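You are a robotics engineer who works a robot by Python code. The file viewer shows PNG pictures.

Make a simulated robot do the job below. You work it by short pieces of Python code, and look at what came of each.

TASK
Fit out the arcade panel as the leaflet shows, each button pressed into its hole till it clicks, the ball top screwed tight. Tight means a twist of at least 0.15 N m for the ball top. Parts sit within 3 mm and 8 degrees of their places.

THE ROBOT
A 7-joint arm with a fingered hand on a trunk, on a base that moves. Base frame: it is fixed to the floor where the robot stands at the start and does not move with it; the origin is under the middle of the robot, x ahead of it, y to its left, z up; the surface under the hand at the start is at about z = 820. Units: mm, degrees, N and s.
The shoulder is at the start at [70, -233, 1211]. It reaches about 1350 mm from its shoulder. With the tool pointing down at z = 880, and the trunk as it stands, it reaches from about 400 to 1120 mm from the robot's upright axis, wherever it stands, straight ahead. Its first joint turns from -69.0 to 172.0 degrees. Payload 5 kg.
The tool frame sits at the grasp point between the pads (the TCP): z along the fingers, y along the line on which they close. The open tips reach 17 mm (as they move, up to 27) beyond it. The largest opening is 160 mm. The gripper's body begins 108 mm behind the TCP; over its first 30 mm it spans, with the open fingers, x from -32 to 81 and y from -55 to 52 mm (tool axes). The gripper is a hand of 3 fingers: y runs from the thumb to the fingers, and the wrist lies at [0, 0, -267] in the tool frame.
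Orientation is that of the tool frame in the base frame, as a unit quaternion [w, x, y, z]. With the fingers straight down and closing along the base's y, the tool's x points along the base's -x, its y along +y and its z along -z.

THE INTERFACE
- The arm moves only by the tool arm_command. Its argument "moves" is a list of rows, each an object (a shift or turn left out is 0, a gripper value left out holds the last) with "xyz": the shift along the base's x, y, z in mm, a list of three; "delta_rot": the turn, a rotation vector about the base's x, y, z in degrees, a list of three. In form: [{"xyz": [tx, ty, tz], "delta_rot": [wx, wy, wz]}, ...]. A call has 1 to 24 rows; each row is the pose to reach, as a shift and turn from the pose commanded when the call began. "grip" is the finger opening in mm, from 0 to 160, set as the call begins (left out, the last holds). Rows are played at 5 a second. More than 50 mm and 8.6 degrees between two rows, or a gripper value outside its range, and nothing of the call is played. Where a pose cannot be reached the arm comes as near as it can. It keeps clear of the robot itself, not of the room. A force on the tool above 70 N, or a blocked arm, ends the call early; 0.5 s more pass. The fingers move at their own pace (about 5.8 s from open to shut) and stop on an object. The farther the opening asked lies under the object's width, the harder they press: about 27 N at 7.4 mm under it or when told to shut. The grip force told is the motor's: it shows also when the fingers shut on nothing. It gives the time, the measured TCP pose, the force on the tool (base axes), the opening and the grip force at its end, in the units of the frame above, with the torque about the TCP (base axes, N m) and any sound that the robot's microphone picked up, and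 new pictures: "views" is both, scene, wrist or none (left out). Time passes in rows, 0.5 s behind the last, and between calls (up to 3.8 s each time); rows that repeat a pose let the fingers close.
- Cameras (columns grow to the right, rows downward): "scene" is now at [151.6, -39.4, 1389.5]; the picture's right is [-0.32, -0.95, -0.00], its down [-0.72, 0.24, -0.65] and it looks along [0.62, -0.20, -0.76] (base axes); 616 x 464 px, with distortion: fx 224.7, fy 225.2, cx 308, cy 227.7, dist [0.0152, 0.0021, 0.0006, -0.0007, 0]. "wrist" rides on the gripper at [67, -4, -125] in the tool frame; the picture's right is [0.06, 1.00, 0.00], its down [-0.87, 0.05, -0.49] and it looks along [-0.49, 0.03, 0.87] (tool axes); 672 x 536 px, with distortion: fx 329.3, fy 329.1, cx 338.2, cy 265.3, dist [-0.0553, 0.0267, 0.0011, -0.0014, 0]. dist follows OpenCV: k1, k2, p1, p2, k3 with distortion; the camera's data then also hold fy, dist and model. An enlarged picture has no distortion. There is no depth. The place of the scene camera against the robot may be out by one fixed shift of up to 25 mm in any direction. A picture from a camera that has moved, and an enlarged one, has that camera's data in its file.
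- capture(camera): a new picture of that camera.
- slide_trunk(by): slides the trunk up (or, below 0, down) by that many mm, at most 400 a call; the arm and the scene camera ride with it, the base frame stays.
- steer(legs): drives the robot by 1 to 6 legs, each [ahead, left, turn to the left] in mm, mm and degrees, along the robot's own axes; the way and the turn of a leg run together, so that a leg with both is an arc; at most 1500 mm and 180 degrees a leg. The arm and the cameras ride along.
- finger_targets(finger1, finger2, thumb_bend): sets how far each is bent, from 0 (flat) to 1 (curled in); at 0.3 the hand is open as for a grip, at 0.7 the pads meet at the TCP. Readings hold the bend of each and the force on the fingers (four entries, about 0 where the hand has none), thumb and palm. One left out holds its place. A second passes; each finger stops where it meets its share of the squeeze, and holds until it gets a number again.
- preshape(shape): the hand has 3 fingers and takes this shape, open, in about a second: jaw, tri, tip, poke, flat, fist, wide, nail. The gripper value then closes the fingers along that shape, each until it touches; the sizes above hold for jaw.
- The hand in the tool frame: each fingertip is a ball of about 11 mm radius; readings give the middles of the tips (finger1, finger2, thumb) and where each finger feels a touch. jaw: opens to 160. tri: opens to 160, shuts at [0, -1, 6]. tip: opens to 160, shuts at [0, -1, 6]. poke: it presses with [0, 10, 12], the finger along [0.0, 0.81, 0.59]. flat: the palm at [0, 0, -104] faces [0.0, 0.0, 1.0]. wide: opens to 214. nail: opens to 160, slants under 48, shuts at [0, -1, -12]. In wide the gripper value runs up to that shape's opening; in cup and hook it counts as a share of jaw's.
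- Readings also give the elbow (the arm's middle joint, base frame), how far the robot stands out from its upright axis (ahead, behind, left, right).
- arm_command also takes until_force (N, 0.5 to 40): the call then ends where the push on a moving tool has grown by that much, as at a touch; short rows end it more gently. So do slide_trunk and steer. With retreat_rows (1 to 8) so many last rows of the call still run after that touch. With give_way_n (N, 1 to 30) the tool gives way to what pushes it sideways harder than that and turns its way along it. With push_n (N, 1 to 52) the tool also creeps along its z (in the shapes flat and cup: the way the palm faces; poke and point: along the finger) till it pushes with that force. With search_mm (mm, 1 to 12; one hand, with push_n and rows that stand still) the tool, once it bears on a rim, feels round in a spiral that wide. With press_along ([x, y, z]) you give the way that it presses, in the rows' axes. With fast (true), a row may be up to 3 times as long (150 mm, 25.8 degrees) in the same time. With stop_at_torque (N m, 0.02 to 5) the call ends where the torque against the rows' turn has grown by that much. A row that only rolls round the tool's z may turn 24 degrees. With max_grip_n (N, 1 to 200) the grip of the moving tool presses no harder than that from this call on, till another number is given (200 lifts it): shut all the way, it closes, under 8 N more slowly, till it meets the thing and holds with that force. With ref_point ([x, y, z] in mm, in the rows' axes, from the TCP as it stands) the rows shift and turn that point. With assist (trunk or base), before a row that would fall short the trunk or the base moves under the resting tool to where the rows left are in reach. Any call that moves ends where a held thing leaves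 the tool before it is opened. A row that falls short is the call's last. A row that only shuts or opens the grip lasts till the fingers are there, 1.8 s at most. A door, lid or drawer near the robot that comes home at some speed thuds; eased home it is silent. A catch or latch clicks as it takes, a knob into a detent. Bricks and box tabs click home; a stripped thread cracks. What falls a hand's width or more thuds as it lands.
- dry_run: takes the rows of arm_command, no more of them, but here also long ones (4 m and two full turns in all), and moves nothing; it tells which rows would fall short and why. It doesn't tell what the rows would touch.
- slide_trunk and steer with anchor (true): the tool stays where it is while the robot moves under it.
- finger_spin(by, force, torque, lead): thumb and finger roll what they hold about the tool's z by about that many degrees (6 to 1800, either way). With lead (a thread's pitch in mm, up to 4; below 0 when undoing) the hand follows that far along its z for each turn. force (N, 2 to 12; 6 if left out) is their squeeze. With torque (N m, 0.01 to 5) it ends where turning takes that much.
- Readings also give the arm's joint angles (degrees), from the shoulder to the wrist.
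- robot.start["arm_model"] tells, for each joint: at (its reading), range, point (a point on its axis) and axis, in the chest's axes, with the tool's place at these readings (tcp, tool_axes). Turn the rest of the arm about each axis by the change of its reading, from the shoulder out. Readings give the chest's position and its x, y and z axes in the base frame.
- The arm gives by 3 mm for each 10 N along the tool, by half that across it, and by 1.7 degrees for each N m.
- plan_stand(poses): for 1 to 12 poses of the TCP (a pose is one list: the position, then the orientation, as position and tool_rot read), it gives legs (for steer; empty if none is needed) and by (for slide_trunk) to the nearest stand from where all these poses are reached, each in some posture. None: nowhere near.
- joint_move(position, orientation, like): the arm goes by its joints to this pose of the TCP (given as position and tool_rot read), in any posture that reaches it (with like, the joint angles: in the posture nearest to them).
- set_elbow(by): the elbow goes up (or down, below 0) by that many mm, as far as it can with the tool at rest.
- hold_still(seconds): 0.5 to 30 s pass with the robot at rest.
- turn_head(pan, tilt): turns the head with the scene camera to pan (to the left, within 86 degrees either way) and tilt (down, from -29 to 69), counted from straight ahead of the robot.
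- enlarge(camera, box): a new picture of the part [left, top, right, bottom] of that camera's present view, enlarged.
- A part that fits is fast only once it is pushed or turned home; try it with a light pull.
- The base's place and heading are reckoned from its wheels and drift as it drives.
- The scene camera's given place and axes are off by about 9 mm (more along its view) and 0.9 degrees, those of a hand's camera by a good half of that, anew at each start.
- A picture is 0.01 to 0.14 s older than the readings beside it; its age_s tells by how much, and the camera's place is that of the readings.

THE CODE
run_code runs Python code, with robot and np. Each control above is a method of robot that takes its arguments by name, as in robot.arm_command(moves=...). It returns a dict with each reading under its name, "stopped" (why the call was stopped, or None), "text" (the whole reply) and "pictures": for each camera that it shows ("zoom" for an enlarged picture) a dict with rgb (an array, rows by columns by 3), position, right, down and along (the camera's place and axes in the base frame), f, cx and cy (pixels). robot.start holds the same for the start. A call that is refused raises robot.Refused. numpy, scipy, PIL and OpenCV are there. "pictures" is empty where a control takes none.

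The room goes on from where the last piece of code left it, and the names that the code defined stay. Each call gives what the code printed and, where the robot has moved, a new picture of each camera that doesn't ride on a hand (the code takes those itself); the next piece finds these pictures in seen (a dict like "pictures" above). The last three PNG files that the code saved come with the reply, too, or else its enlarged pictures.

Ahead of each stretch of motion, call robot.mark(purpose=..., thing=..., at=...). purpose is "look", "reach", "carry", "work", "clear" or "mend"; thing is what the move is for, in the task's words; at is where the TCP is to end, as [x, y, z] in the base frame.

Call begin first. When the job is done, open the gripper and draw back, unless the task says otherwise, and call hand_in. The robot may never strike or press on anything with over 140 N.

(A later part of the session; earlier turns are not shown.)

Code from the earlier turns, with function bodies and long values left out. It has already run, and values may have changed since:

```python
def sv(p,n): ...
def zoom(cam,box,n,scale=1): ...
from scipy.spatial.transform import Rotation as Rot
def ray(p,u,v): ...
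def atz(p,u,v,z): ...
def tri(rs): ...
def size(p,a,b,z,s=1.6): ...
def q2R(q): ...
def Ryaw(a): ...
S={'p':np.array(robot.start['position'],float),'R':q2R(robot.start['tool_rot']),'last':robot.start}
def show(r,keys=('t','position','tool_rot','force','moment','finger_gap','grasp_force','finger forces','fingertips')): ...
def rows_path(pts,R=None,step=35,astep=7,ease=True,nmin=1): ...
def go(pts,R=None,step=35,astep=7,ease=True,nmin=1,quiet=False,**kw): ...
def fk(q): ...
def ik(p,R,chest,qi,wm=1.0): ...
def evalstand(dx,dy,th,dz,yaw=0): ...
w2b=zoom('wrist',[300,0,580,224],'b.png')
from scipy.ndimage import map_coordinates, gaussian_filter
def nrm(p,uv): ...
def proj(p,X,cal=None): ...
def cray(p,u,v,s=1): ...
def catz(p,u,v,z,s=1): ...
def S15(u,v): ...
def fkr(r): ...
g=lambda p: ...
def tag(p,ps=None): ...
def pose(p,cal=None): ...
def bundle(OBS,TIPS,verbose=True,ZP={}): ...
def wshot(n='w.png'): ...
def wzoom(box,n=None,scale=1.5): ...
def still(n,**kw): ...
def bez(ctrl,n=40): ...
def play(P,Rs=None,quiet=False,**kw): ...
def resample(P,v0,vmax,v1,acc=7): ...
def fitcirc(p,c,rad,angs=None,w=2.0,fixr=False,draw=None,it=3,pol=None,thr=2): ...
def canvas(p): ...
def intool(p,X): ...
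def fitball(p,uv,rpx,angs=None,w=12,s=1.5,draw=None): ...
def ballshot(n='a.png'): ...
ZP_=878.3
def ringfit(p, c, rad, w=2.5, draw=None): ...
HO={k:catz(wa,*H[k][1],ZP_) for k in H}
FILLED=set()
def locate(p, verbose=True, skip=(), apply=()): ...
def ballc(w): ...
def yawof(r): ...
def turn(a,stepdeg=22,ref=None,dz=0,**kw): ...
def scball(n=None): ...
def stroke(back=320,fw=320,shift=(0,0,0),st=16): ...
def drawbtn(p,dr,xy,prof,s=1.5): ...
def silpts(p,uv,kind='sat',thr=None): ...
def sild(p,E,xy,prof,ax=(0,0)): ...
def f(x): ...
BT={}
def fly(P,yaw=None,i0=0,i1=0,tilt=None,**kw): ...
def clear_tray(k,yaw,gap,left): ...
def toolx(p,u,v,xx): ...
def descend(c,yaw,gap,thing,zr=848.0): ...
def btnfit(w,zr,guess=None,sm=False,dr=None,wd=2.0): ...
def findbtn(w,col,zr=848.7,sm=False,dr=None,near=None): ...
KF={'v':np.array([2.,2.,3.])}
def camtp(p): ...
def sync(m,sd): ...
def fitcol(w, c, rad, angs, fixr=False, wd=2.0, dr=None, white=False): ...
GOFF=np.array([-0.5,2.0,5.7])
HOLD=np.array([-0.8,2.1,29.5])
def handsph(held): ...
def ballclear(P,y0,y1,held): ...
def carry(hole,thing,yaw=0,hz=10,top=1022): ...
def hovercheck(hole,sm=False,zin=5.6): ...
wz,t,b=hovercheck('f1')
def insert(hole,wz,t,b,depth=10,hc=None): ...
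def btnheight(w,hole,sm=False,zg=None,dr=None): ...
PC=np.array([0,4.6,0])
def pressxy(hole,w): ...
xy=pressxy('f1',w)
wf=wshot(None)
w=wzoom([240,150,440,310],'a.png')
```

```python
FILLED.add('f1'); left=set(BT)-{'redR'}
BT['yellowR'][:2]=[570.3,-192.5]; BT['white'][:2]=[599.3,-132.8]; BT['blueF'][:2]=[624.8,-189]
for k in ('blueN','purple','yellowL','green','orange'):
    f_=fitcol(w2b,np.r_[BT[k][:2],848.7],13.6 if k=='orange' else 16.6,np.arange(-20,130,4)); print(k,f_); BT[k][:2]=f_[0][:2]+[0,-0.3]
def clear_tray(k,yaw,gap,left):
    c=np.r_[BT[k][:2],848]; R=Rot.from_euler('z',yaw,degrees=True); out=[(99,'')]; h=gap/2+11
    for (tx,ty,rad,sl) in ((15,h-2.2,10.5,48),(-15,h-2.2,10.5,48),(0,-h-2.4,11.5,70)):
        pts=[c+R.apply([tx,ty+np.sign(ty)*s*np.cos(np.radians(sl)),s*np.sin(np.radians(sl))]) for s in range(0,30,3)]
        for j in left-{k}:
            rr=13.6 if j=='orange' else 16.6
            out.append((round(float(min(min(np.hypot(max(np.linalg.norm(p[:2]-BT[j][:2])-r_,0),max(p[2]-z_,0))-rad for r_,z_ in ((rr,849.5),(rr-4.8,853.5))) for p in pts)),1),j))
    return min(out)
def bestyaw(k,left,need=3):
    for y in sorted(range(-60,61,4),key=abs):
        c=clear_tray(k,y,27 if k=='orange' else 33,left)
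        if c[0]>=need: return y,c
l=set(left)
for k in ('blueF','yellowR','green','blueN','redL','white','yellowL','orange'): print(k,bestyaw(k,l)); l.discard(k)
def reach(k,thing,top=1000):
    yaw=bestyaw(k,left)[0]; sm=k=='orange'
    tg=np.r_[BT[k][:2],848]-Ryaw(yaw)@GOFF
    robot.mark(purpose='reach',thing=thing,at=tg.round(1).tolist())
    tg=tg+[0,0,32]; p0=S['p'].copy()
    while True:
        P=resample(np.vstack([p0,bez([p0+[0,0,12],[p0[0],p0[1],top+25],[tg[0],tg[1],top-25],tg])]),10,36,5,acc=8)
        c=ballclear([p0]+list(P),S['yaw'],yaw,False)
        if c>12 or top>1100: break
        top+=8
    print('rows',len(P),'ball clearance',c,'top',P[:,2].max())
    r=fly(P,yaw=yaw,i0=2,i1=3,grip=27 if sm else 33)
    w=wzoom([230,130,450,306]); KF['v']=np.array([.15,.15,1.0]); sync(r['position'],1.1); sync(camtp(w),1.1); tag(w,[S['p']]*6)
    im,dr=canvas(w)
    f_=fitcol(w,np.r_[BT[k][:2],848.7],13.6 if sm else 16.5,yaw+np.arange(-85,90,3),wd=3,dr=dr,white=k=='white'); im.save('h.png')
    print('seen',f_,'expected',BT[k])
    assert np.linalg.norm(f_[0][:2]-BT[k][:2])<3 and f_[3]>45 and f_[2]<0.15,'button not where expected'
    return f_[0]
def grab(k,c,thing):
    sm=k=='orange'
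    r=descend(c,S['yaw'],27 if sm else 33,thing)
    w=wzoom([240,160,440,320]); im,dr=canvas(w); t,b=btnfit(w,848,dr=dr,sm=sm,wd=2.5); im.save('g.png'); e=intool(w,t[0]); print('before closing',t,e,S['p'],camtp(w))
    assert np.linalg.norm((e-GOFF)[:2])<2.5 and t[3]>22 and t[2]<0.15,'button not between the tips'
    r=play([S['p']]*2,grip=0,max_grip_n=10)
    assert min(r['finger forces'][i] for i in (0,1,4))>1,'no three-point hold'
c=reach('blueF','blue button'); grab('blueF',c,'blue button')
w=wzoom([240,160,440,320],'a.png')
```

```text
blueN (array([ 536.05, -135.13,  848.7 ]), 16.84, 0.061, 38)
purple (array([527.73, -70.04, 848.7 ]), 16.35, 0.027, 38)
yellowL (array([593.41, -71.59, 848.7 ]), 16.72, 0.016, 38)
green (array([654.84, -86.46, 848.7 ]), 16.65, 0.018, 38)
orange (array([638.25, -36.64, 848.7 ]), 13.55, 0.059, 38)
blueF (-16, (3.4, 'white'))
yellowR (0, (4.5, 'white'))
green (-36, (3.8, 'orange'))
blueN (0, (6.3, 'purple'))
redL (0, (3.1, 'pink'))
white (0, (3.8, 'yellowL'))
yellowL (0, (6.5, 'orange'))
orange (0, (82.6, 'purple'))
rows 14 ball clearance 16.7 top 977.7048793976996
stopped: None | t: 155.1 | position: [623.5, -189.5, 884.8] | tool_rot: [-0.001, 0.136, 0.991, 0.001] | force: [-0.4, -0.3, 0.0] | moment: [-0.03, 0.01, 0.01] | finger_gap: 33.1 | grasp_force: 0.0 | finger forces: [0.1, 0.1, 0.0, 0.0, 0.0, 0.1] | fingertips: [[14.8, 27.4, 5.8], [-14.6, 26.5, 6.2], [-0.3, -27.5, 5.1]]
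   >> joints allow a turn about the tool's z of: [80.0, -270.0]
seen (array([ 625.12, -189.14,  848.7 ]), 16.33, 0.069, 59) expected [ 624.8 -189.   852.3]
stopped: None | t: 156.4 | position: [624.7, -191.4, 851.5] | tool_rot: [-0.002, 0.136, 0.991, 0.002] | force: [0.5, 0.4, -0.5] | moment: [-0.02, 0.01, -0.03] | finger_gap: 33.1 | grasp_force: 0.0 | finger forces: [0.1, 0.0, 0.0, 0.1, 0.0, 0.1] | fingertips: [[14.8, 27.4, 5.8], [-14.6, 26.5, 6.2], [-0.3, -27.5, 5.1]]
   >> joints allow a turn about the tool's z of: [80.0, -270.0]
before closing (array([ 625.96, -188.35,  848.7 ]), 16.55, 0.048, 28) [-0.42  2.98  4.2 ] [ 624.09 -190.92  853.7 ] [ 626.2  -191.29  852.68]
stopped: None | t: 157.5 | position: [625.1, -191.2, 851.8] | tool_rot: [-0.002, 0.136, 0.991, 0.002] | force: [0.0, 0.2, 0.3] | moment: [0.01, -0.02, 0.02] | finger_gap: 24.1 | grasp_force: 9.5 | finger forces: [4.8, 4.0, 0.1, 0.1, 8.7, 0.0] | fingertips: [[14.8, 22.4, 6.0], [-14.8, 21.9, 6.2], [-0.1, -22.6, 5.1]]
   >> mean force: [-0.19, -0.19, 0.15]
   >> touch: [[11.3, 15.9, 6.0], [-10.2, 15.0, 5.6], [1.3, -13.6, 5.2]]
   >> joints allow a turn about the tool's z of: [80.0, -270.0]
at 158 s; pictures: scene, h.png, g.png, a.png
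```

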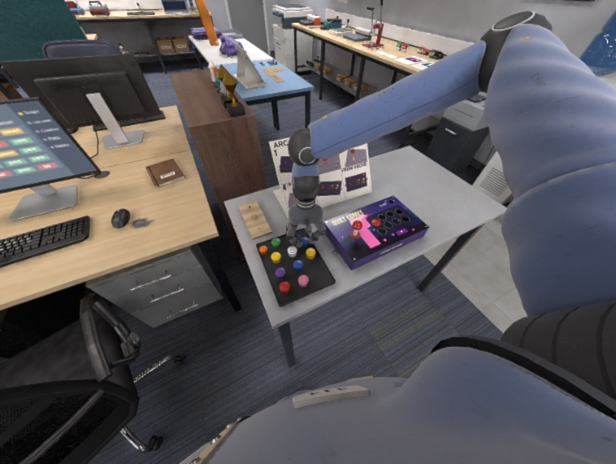

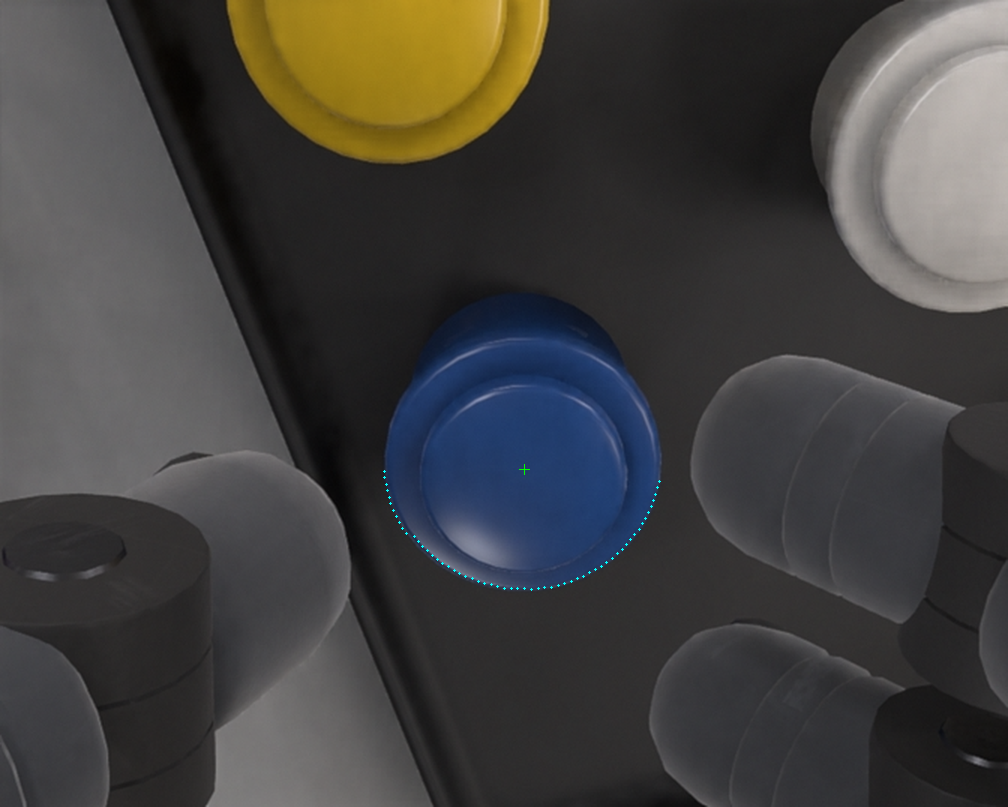

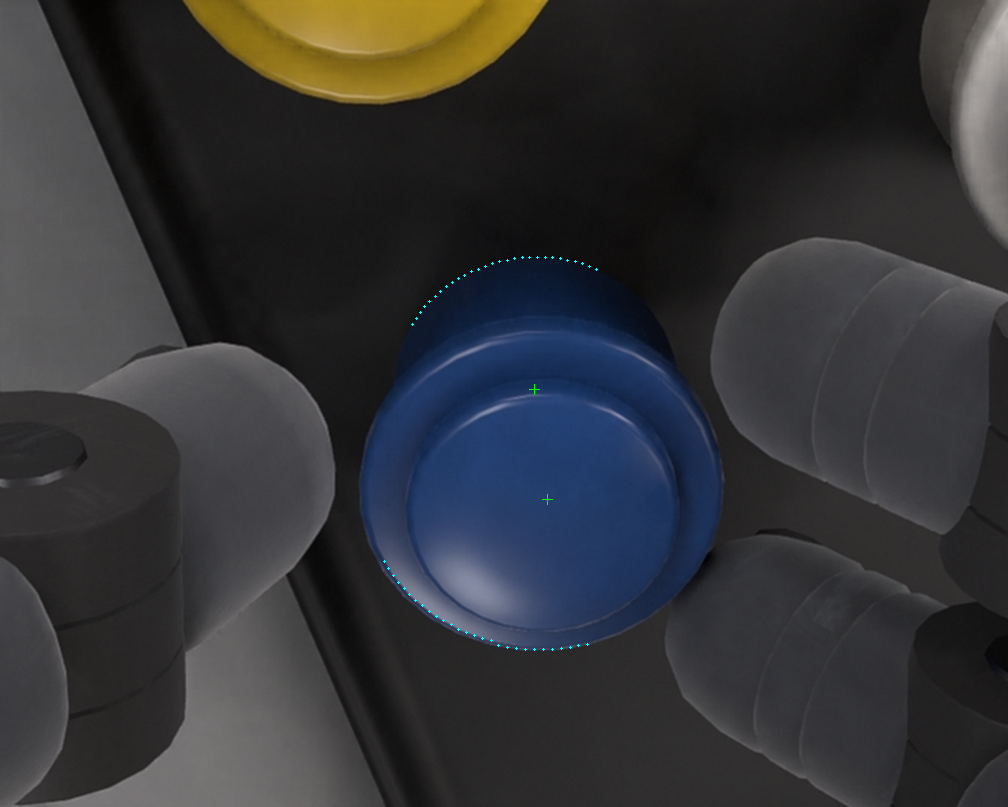

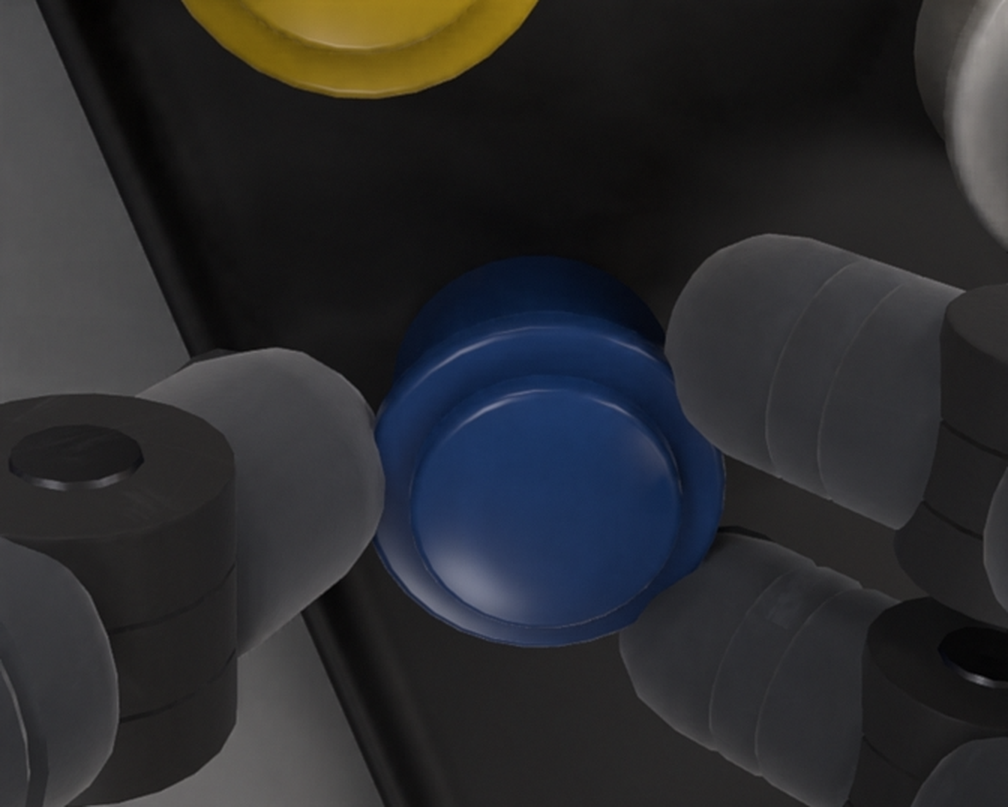

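```python
left.discard('blueF')
def maxdepth(hole,yaw,zin=5.5,gap=32):
    R=Rot.from_euler('z',yaw,degrees=True)
    for depth in np.arange(10,2,-0.5):
        zc=ZP_-depth+23.8+(zin-5.7); ok=zc-12.3-ZP_>1.0
        for g_ in (gap-8,gap):
            h=g_/2+11
            for (tx,ty,rad) in ((15,h-2.7,11.5),(-15,h-2.7,11.5),(0,-h-2.9,12)):
                p=HO[hole]+R.apply([tx,ty,0]); p[2]=zc
                for j in FILLED:
                    for r_,z_ in ((16.6,ZP_+3.2),(11.8,ZP_+7)):
                        if np.hypot(max(np.linalg.norm(p[:2]-HO[j][:2])-r_,0),max(p[2]-z_,0))-rad<0.8: ok=False
        if ok: return float(depth)
F0=set(FILLED)
for h_ in ('n1','f2','n2','f3','n3','f4','n4','st'):
    print(h_,[(y,maxdepth(h_,y,gap=26 if h_=='st' else 32)) for y in (-30,-20,-10,0,10,20,30)]); FILLED.add(h_)
FILLED.clear(); FILLED.update(F0)
zin=w['TP'][2]-848; print(zin)
r=carry('n1','blue button')
wz,t,b=hovercheck('n1',zin=zin)
wf=wshot(None); locate(wf); print('f1 rim height',btnheight(wf,'f1'))
```

```text
n1 [(-30, 9.0), (-20, 10.0), (-10, 10.0), (0, 10.0), (10, 10.0), (20, 10.0), (30, 10.0)]
f2 [(-30, 8.0), (-20, 5.0), (-10, 4.5), (0, 4.5), (10, 5.0), (20, 7.5), (30, 9.0)]
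n2 [(-30, 8.0), (-20, 5.0), (-10, 4.5), (0, 4.5), (10, 5.0), (20, 7.0), (30, 9.0)]
f3 [(-30, 4.0), (-20, 4.0), (-10, 4.5), (0, 5.5), (10, 8.0), (20, 5.0), (30, 4.0)]
n3 [(-30, 4.0), (-20, 4.0), (-10, 4.0), (0, 5.5), (10, 8.0), (20, 5.0), (30, 4.0)]
f4 [(-30, 4.0), (-20, 4.0), (-10, 5.5), (0, 9.0), (10, 5.5), (20, 4.0), (30, 4.0)]
n4 [(-30, 4.0), (-20, 4.0), (-10, 5.5), (0, 9.0), (10, 5.5), (20, 4.0), (30, 4.0)]
st [(-30, 10.0), (-20, 10.0), (-10, 10.0), (0, 10.0), (10, 10.0), (20, 10.0), (30, 10.0)]
5.0530165855643645
rows 17 ball clearance 18.7 top 994.2601332099898
stopped: None | t: 161.2 | position: [556.7, -466.2, 917.3] | tool_rot: [0.0, -0.002, 1.0, -0.001] | force: [0.9, 0.2, -0.2] | moment: [-0.03, 0.02, -0.01] | finger_gap: 23.9 | grasp_force: 10.5 | finger forces: [4.9, 4.0, 0.0, 0.1, 8.6, 0.0] | fingertips: [[15.4, 22.9, 6.9], [-14.8, 21.9, 6.2], [-0.1, -22.6, 5.1]]
   >> touch: [[10.8, 16.1, 5.5], [-9.4, 14.9, 6.0], [0.6, -14.2, 5.3]]
   >> joints allow a turn about the tool's z of: [120.0, -220.0]
locate ['n4', 'dot', 'dot5', 'dot6', 'dot7'] rms 0.29 TP [ 555.31 -465.99  917.83] d [-0.3   0.27  0.48  0.14 -0.1   0.09] sd [0.11 0.07 0.11 0.05 0.18 0.03]
rim (array([ 555.56, -463.01,  913.47]), 16.55, 0.088, 28) [-0.28  2.98  4.36]
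bottom (array([ 555.66, -466.26,  889.47]), 14.63, 0.458, 28) [-0.34 -0.29 28.35]
hole [ 556.06 -463.35  878.3 ] (array([ 556.34, -463.17,  878.3 ]), np.float64(15.676197492170873), 32) S.p [ 555.26 -465.45  917.8 ] [556.7, -466.2, 917.3] [ 555.2  -467.94  916.48]
locate ['n4', 'dot', 'dot5', 'dot6', 'dot7'] rms 0.26 TP [ 555.31 -466.    917.83] d [-0.29  0.26  0.48  0.14 -0.1   0.09] sd [0.11 0.07 0.11 0.05 0.18 0.03]
f1 rim height 3.3
at 161 s; pictures: scene, w.png, a.png
```

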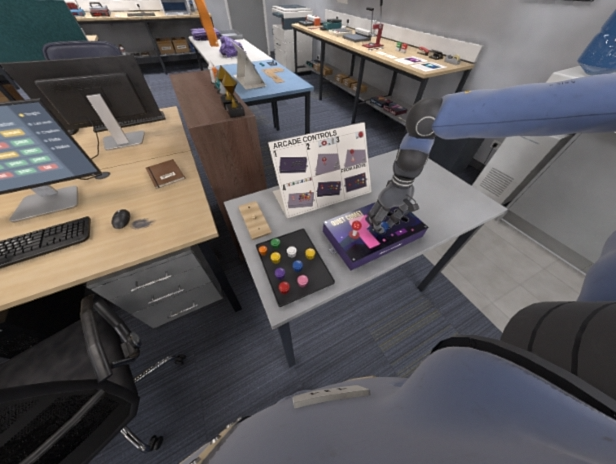

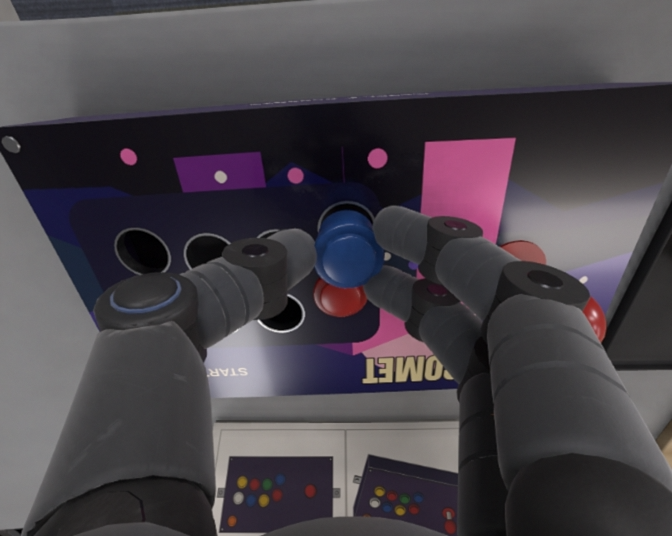

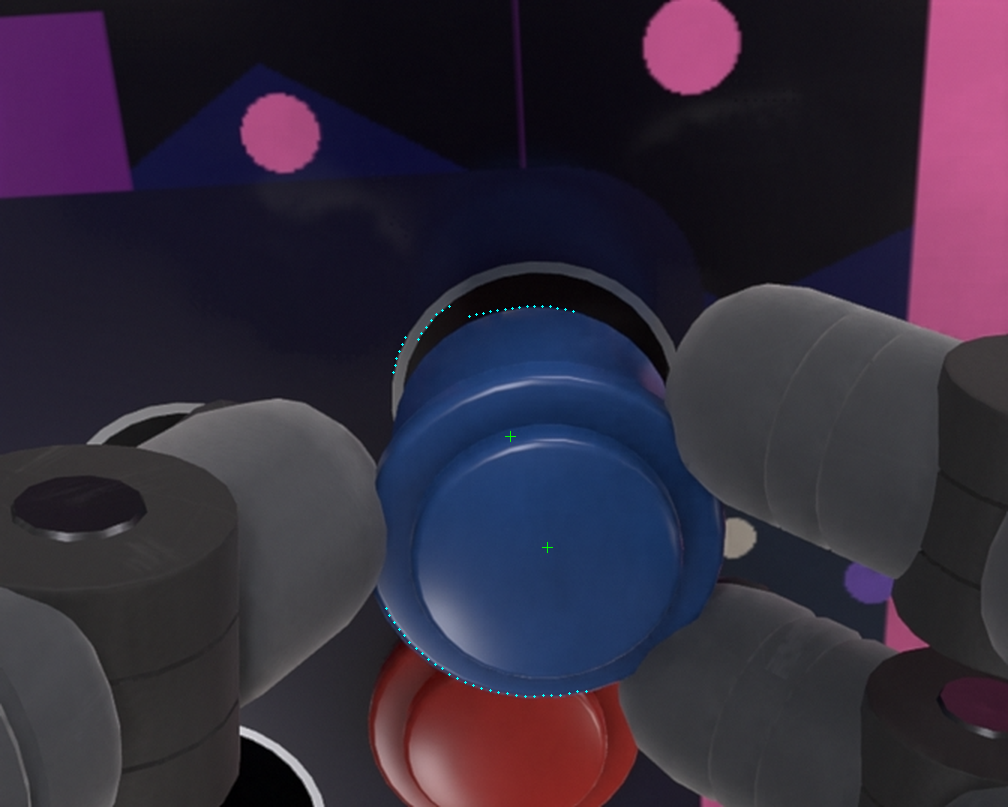

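```python
def btnfit(w,zr,guess=None,sm=False,dr=None,wd=2.0,white=False):
    rr,rb=(13.55,11.63) if sm else (16.55,14.63); y0=S['yaw']
    g_=w['TP']+w['TR']@(GOFF+[0,0.4,0]) if guess is None else guess
    t=fitcirc(w,np.r_[g_[:2],zr+0.7],rr,y0+np.array(list(range(-56,16,3))+list(range(70,90,2))),w=wd,draw=dr,fixr=True)
    im=w['rgb'].astype(float); ch=im.min(2) if white else im.max(2)-im.min(2); q=dict(w); q['rgb']=np.dstack([ch]*3)
    b=fitcirc(q,np.r_[t[0][:2],zr-23.3],rb,y0+(np.arange(145,216,3) if white else np.arange(135,230,3)),w=1.5,draw=dr,thr=1,pol=-1,fixr=True)
    return t,b
im,dr=canvas(wz); t_,b_=btnfit(wz,wz['TP'][2]-zin,dr=dr,wd=1.5); print(t_,intool(wz,t_[0]),b_,intool(wz,b_[0])); im.save('h.png')
assert b_[2]<0.1
PC=np.array([0,-0.5,0])
def seat(hole,thing):
    sm=hole=='st'
    robot.mark(purpose='work',thing=thing,at=[*HO[hole][:2].round(1).tolist(),902])
    r=play([S['p']],grip=25 if sm else 31,quiet=True); print('gap',r['finger_gap'],r['finger forces'])
    wf=wshot(None); w=wzoom([240,150,440,310],'g.png'); locate(wf,apply=[w]); h=btnheight(w,hole,sm); print('rim height',h)
    assert h<7,'button has not dropped'
    return press(hole,w)
def press(hole,w):
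    xy=pressxy(hole,w); dz=S['p'][2]-w['TP'][2]
    r=play([[*xy,z+dz] for z in (908,909,909,908.5,908,907.3,906.5)],grip=0,quiet=True); print(r['finger_gap'],r['force'])
    r=play([[*xy,z+dz] for z in np.arange(904.5,884,-1.7)],until_force=25); S['p'][:2]=xy; S['p'][2]-=0.8
    assert 'snap' in r['text'] or 'click' in r['text'],'no click'
    FILLED.add(hole); return r
r=insert('n1',wz,t_[0],b_[0],depth=9)
assert not r['stopped']
r=seat('n1','blue button')
s30=zoom('scene',[350,200,405,241],'d.png',1.5)
```

```text
(array([ 555.48, -463.34,  913.47]), 16.55, 0.108, 34) [-0.19  2.65  4.36] (array([ 555.69, -463.72,  889.47]), 14.63, 0.017, 32) [-0.39  2.24 28.36]
stopped: stopped in row 7: the force on the tool changed by as much as was asked; the commanded pose now lies on the row's line, as far along as the tool got | t: 163.1 | position: [555.9, -464.7, 904.3] | tool_rot: [0.001, -0.002, 1.0, -0.001] | force: [0.1, -1.3, -0.1] | moment: [-0.02, -0.04, -0.02] | finger_gap: 24.5 | grasp_force: 10.7 | finger forces: [5.5, 4.4, 0.1, 0.1, 10.1, 0.1] | fingertips: [[15.3, 21.5, 5.5], [-14.8, 21.9, 6.2], [-0.1, -22.6, 5.1]]
   >> touch: [[10.9, 15.2, 5.9], [-10.4, 15.3, 5.9], [1.8, -13.6, 5.1]]
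   >> joints allow a turn about the tool's z of: [120.0, -220.0]
   >> stopped in row 7: the force on the tool changed by as much as was asked; the commanded pose now lies on the row's line, as far along as the tool got
depth 2.8261461688216514
Traceback (most recent call last):
  File "code66", line 25, in <module>
    assert not r['stopped']
           ^^^^^^^^^^^^^^^^
AssertionError
at 163 s; pictures: scene, h.png
```

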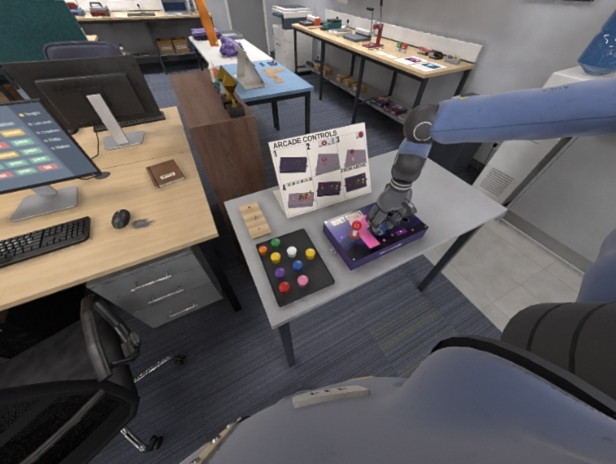

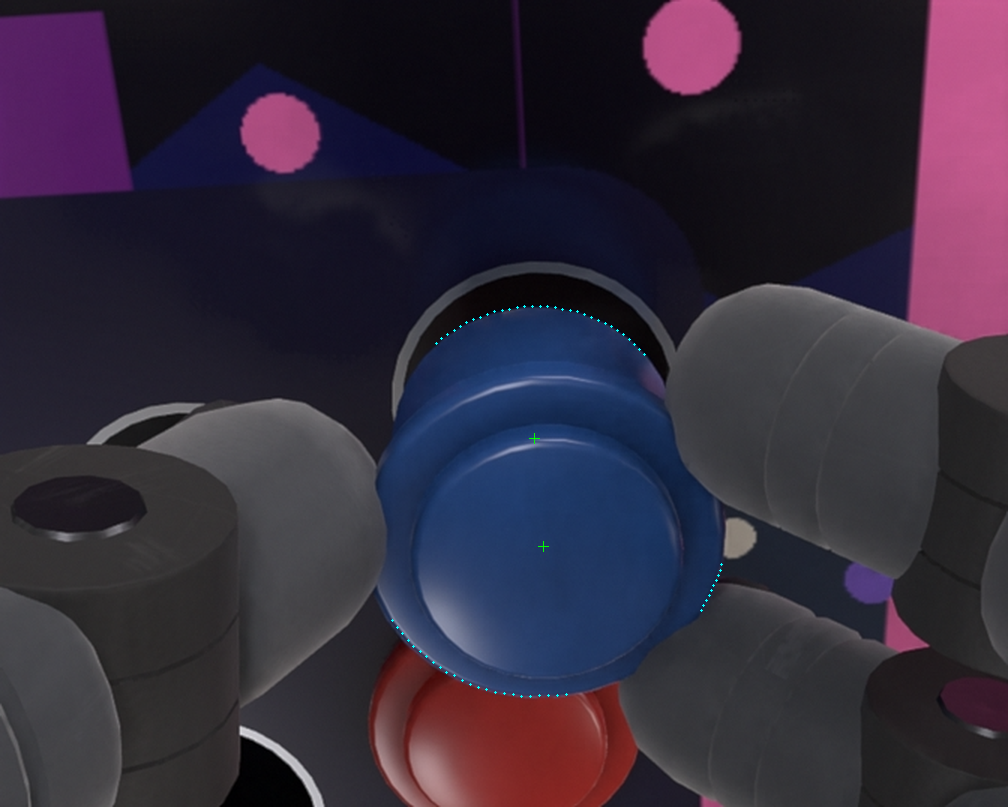

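```python
wf=wshot(None); wz2=wzoom([285,190,405,286]); locate(wf,apply=[wz2])
im,dr=canvas(wz2); im.save('a.png'); t_,b_=btnfit(wz2,wz2['TP'][2]-zin,dr=dr,wd=1.5); print(t_,intool(wz2,t_[0]),b_,intool(wz2,b_[0]),ringfit(wz2,HO['n1'],15.57),S['p'])
s30=zoom('scene',[360,212,400,242],'d.png',1.5)
```

```text
locate ['n4', 'dot', 'dot5', 'dot6', 'dot7'] rms 0.12 TP [ 555.49 -464.33  904.83] d [-0.41  0.87  0.48  0.04 -0.04  0.24] sd [0.07 0.06 0.09 0.04 0.16 0.03]
(array([ 555.76, -461.88,  900.48]), 16.55, 0.063, 21) [-0.28  2.45  4.36] (array([ 555.16, -463.14,  876.48]), 14.63, 0.117, 32) [ 0.39  1.17 28.35] None [ 555.65 -465.12  904.3 ]
at 163 s; pictures: a.png, d.png
```

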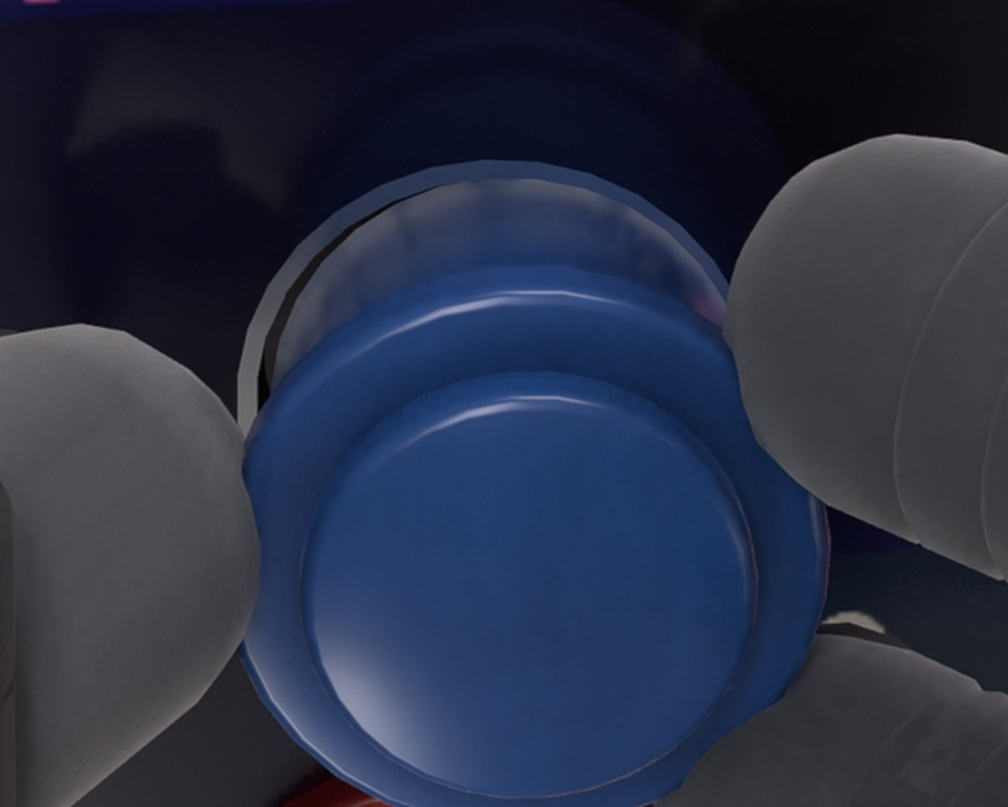

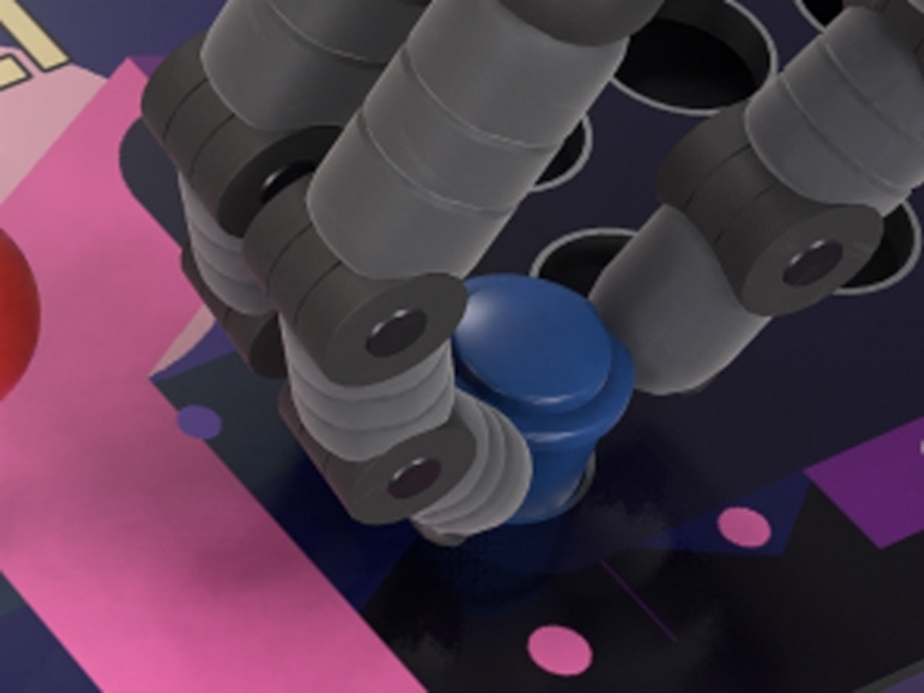

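```python
xy=S['p'][:2]+[0.2,-1.15]
r=play([[*xy,z] for z in (904,902.5,900.5,898.5,897.5)],until_force=5); S['p'][:2]=xy
assert not r['stopped']
r=seat('n1','blue button')
s30=zoom('scene',[350,200,405,241],'d.png',1.5)
```

```text
stopped: None | t: 164.4 | position: [557.0, -466.0, 896.5] | tool_rot: [0.0, -0.003, 1.0, 0.0] | force: [0.4, 1.1, 0.6] | moment: [0.03, 0.02, -0.02] | finger_gap: 24.5 | grasp_force: 9.5 | finger forces: [6.1, 4.6, 0.0, 0.0, 9.0, 0.0] | fingertips: [[15.3, 21.5, 5.5], [-14.8, 21.9, 6.2], [-0.1, -22.6, 5.1]]
   >> touch: [[10.7, 16.1, 6.5], [-9.6, 16.0, 5.7], [1.4, -14.0, 4.1]]
   >> joints allow a turn about the tool's z of: [120.0, -220.0]
gap 29.7 [0.0, 0.0, 0.1, 0.0, 0.1, 0.0]
locate ['n4', 'dot', 'dot5', 'dot6', 'dot7'] rms 0.26 TP [ 556.22 -466.12  897.61] d [-0.25  0.39  0.65  0.09 -0.09  0.17] sd [0.05 0.05 0.09 0.04 0.16 0.03]
rim height 4.4
0.0 [0.2, 0.2, -0.4]
stopped: stopped in row 8: the force on the tool changed by as much as was asked; the commanded pose now lies on the row's line, as far along as the tool got | t: 169.5 | position: [557.1, -463.6, 902.9] | tool_rot: [0.0, -0.002, 1.0, -0.003] | force: [0.0, -1.6, 3.8] | moment: [-0.05, -0.02, 0.01] | finger_gap: 0.0 | grasp_force: 10.2 | finger forces: [0.0, 0.1, 0.0, 0.0, 0.0, 0.0] | fingertips: [[14.8, 5.0, 6.1], [-15.4, 5.4, 5.5], [-0.7, -5.3, 4.3]]
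   >> joints allow a turn about the tool's z of: [120.0, -220.0]
   >> heard: snap
   >> stopped in row 8: the force on the tool changed by as much as was asked; the commanded pose now lies on the row's line, as far along as the tool got
at 170 s; pictures: scene, g.png, d.png
```

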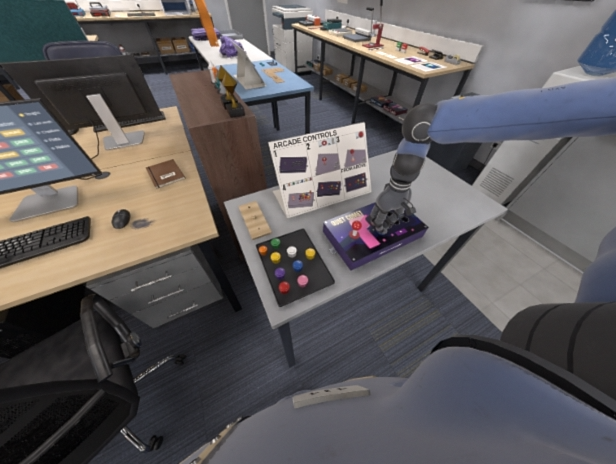

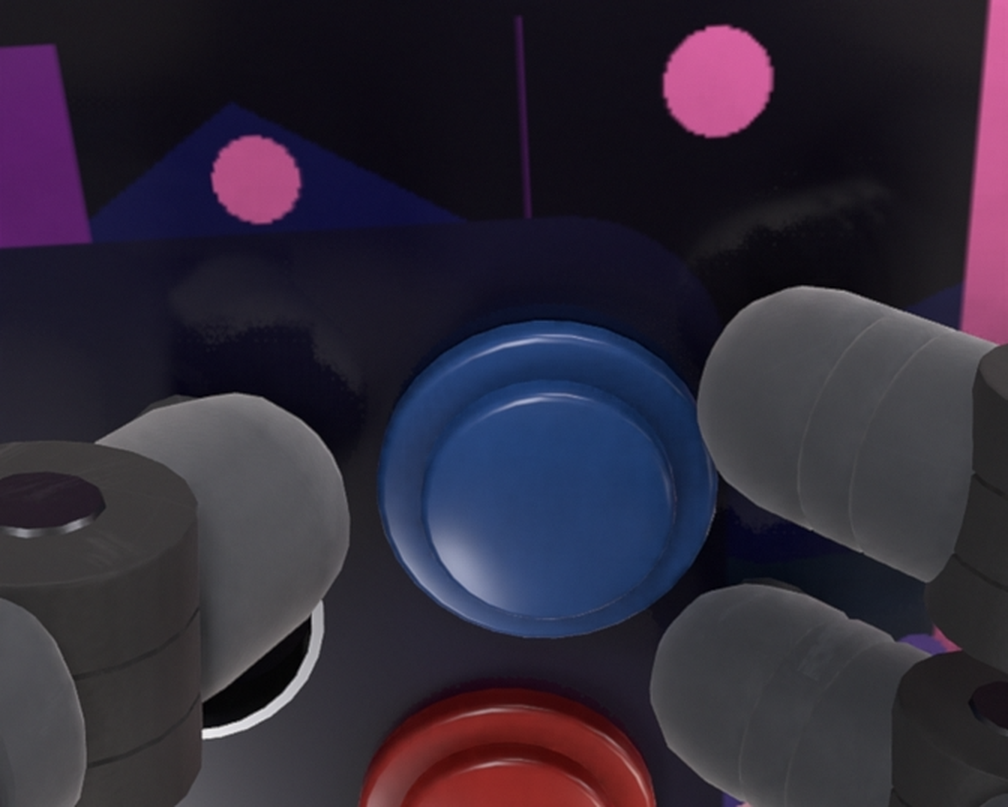

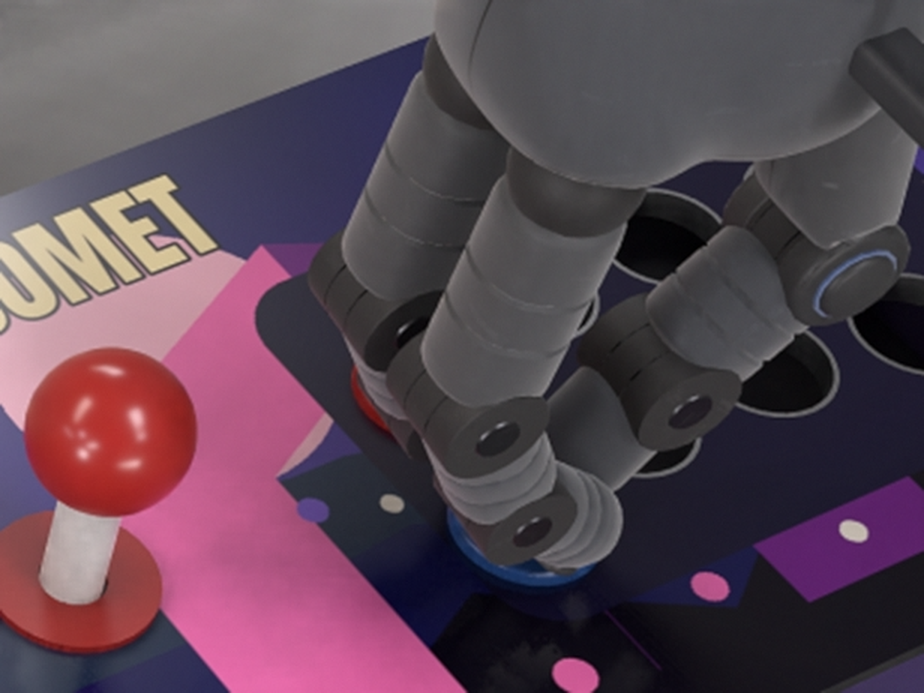

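```python
def carry(hole,thing,yaw=0,hz=8,top=1022):
    tg=HO[hole]-Ryaw(yaw)@HOLD
    robot.mark(purpose='carry',thing=thing,at=(tg-[0,0,8]).round(1).tolist())
    tg=tg+[0,0,hz]; p0=S['p'].copy()
    while True:
        P=resample(np.vstack([p0,bez([p0+[0,0,30],[p0[0],p0[1],top-25],[tg[0],tg[1],top+25],tg])]),7,32,2,acc=6)
        c=ballclear([p0]+list(P),S['yaw'],yaw,True)
        if c>14 or top>1100: break
        top+=8
    print('rows',len(P),'ball clearance',c,'top',P[:,2].max())
    return fly(P,yaw=yaw,i0=3,i1=4)
HOLD=np.array([-0.5,2.2,29.2])
def hovercheck(hole,zin,white=False):
    sm=hole=='st'
    S['last']=robot.hold_still(seconds=0.5)
    wf=wshot(None); wz=wzoom([240,150,440,310]); locate(wf,apply=[wz],skip=(hole,))
    im,dr=canvas(wz); t,b=btnfit(wz,wz['TP'][2]-zin,dr=dr,wd=1.8,sm=sm,white=white)
    rf=ringfit(wz,HO[hole],12.57 if sm else 15.57,w=1.2)
    print('rim',t,intool(wz,t[0])); print('bottom',b,intool(wz,b[0])); print('hole',HO[hole],rf,'S.p',S['p'])
    im.save('a.png'); S['wz']=wz; S['wf']=wf
    assert b[2]<0.1 and np.linalg.norm((t[0]-b[0])[:2])<1.6 and np.linalg.norm((b[0]-HO[hole])[:2])<3,'alignment doubtful'
    return wz,t[0],b[0]
def insert(hole,wz,t,b,depth=10,hc=None):
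    hc=HO[hole] if hc is None else hc
    aim=b+(t-b)*(3/24)
    xy=S['p'][:2]+(hc-aim)[:2]; z0=S['p'][2]-(b[2]-0.5-ZP_)
    zs=[z0+4.5,z0+2,z0+0.3,z0-1.2]+list(np.linspace(z0-3.2,z0-depth,3))
    r=play([[*xy,z] for z in zs],until_force=4.5); S['p'][:2]=xy; S['z0']=z0
    print('depth',z0-S['p'][2]); return r
def show(r,keys=('t','position','force','finger_gap','finger forces')):
    print('stopped:',bool(r.get('stopped')),'|',' | '.join(f"{k}: {r.get(k)}" for k in keys))
    known=('t:','position','tool_rot','force:','moment','finger_gap','grasp_force','shape','bend','finger forces','fingertips','joint angles','elbow','trunk travel','robot x','stands out','chest','head pan','joints allow','mean force')
    for l in r['text'].split('\n'):
        if not l.startswith(known): print('   >>',l)
def cycle(k,hole,thing,yaw):
    c=reach(k,thing); grab(k,c,thing); left.discard(k)
    w=wshot(None); zin=w['TP'][2]-848; S['zin']=zin; print('zin',zin)
    carry(hole,thing,yaw)
    wz,t,b=hovercheck(hole,zin,white=k=='white')
    r=insert(hole,wz,t,b,depth=min(9,maxdepth(hole,yaw,zin=11.2-zin,gap=25 if hole=='st' else 31)))
    assert not r['stopped'],'insertion stopped'
    seat(hole,thing)
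cycle('yellowR','f2','yellow button',27)
s30=zoom('scene',[350,195,420,248],'d.png',1.5)
```

```text
rows 14 ball clearance 16.4 top 983.4226712999608
stopped: False | t: 172.7 | position: [570.7, -194.4, 886.4] | force: [-0.2, -0.7, -0.4] | finger_gap: 31.8 | finger forces: [0.0, 0.0, 0.0, 0.1, 0.0, 0.1]
seen (array([ 570.14, -192.42,  848.7 ]), 16.54, 0.022, 59) expected [ 570.3 -192.5  852.3]
stopped: False | t: 173.9 | position: [571.6, -193.7, 854.4] | force: [-0.1, -0.1, 0.5] | finger_gap: 31.8 | finger forces: [0.1, 0.0, 0.0, 0.0, 0.1, 0.1]
before closing (array([ 570.9 , -192.27,  848.7 ]), 16.55, 0.02, 34) [-0.24  1.61  5.45] [ 569.64 -194.42  853.7 ] [ 571.74 -193.04  854.79]
stopped: False | t: 174.8 | position: [571.7, -193.8, 854.4] | force: [0.5, 0.9, 0.3] | finger_gap: 23.5 | finger forces: [3.0, 3.2, 0.0, 0.0, 6.0, 0.0]
   >> touch: [[10.0, 16.1, 6.0], [-11.3, 16.1, 6.9], [-1.6, -14.5, 4.6]]
zin 6.1350176658314695
rows 19 ball clearance 18.9 top 993.8460071089363
stopped: False | t: 178.9 | position: [618.1, -502.6, 915.5] | force: [0.1, 0.1, -0.3] | finger_gap: 23.5 | finger forces: [3.9, 4.8, 0.0, 0.0, 8.4, 0.0]
   >> touch: [[10.2, 15.8, 5.5], [-10.6, 15.6, 6.4], [-1.1, -13.4, 5.1]]
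locate ['f3', 'f4', 'n2', 'n3', 'n4', 'dot2', 'dot3', 'dot5', 'dot6', 'dot7'] rms 0.36 TP [ 617.58 -502.75  915.29] d [-0.64  0.28 -0.02  0.15 -0.03  0.18] sd [0.09 0.07 0.12 0.08 0.12 0.02]
rim (array([ 617.14, -500.04,  909.86]), 16.55, 0.052, 34) [-0.85  2.61  5.43]
bottom (array([ 617.06, -500.42,  885.86]), 14.63, 0.03, 32) [-0.54  2.32 29.43]
hole [ 617.81 -501.2   878.3 ] (array([ 617.99, -500.82,  878.3 ]), np.float64(15.784386745696642), 31) S.p [ 618.36 -503.39  915.5 ]
stopped: False | t: 181.3 | position: [619.3, -503.1, 899.0] | force: [0.3, 1.1, 0.7] | finger_gap: 23.6 | finger forces: [3.9, 5.8, 0.0, 0.0, 8.4, 0.0]
   >> touch: [[9.5, 15.4, 5.4], [-11.1, 16.3, 6.0], [-1.3, -13.8, 5.0]]
depth 9.0
gap 29.6 [0.0, 0.1, 0.1, 0.1, 0.0, 0.0]
locate ['f3', 'f4', 'n2', 'n3', 'n4', 'dot2', 'dot3', 'dot5', 'dot6', 'dot7'] rms 1.22 TP [ 618.24 -504.34  899.53] d [-0.95 -0.52  0.49  0.1  -0.06  0.11] sd [0.06 0.05 0.12 0.08 0.11 0.02]
rim height 5.0
0.0 [0.7, -0.4, 1.4]
stopped: True | t: 186.6 | position: [619.1, -500.3, 902.9] | force: [1.0, 0.4, 2.4] | finger_gap: 0.0 | finger forces: [0.1, 0.0, 0.0, 0.1, 0.0, 0.0]
   >> heard: snap
   >> stopped in row 9: the force on the tool changed by as much as was asked; the commanded pose now lies on the row's line, as far along as the tool got
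at 187 s; pictures: scene, a.png, g.png, d.png
```

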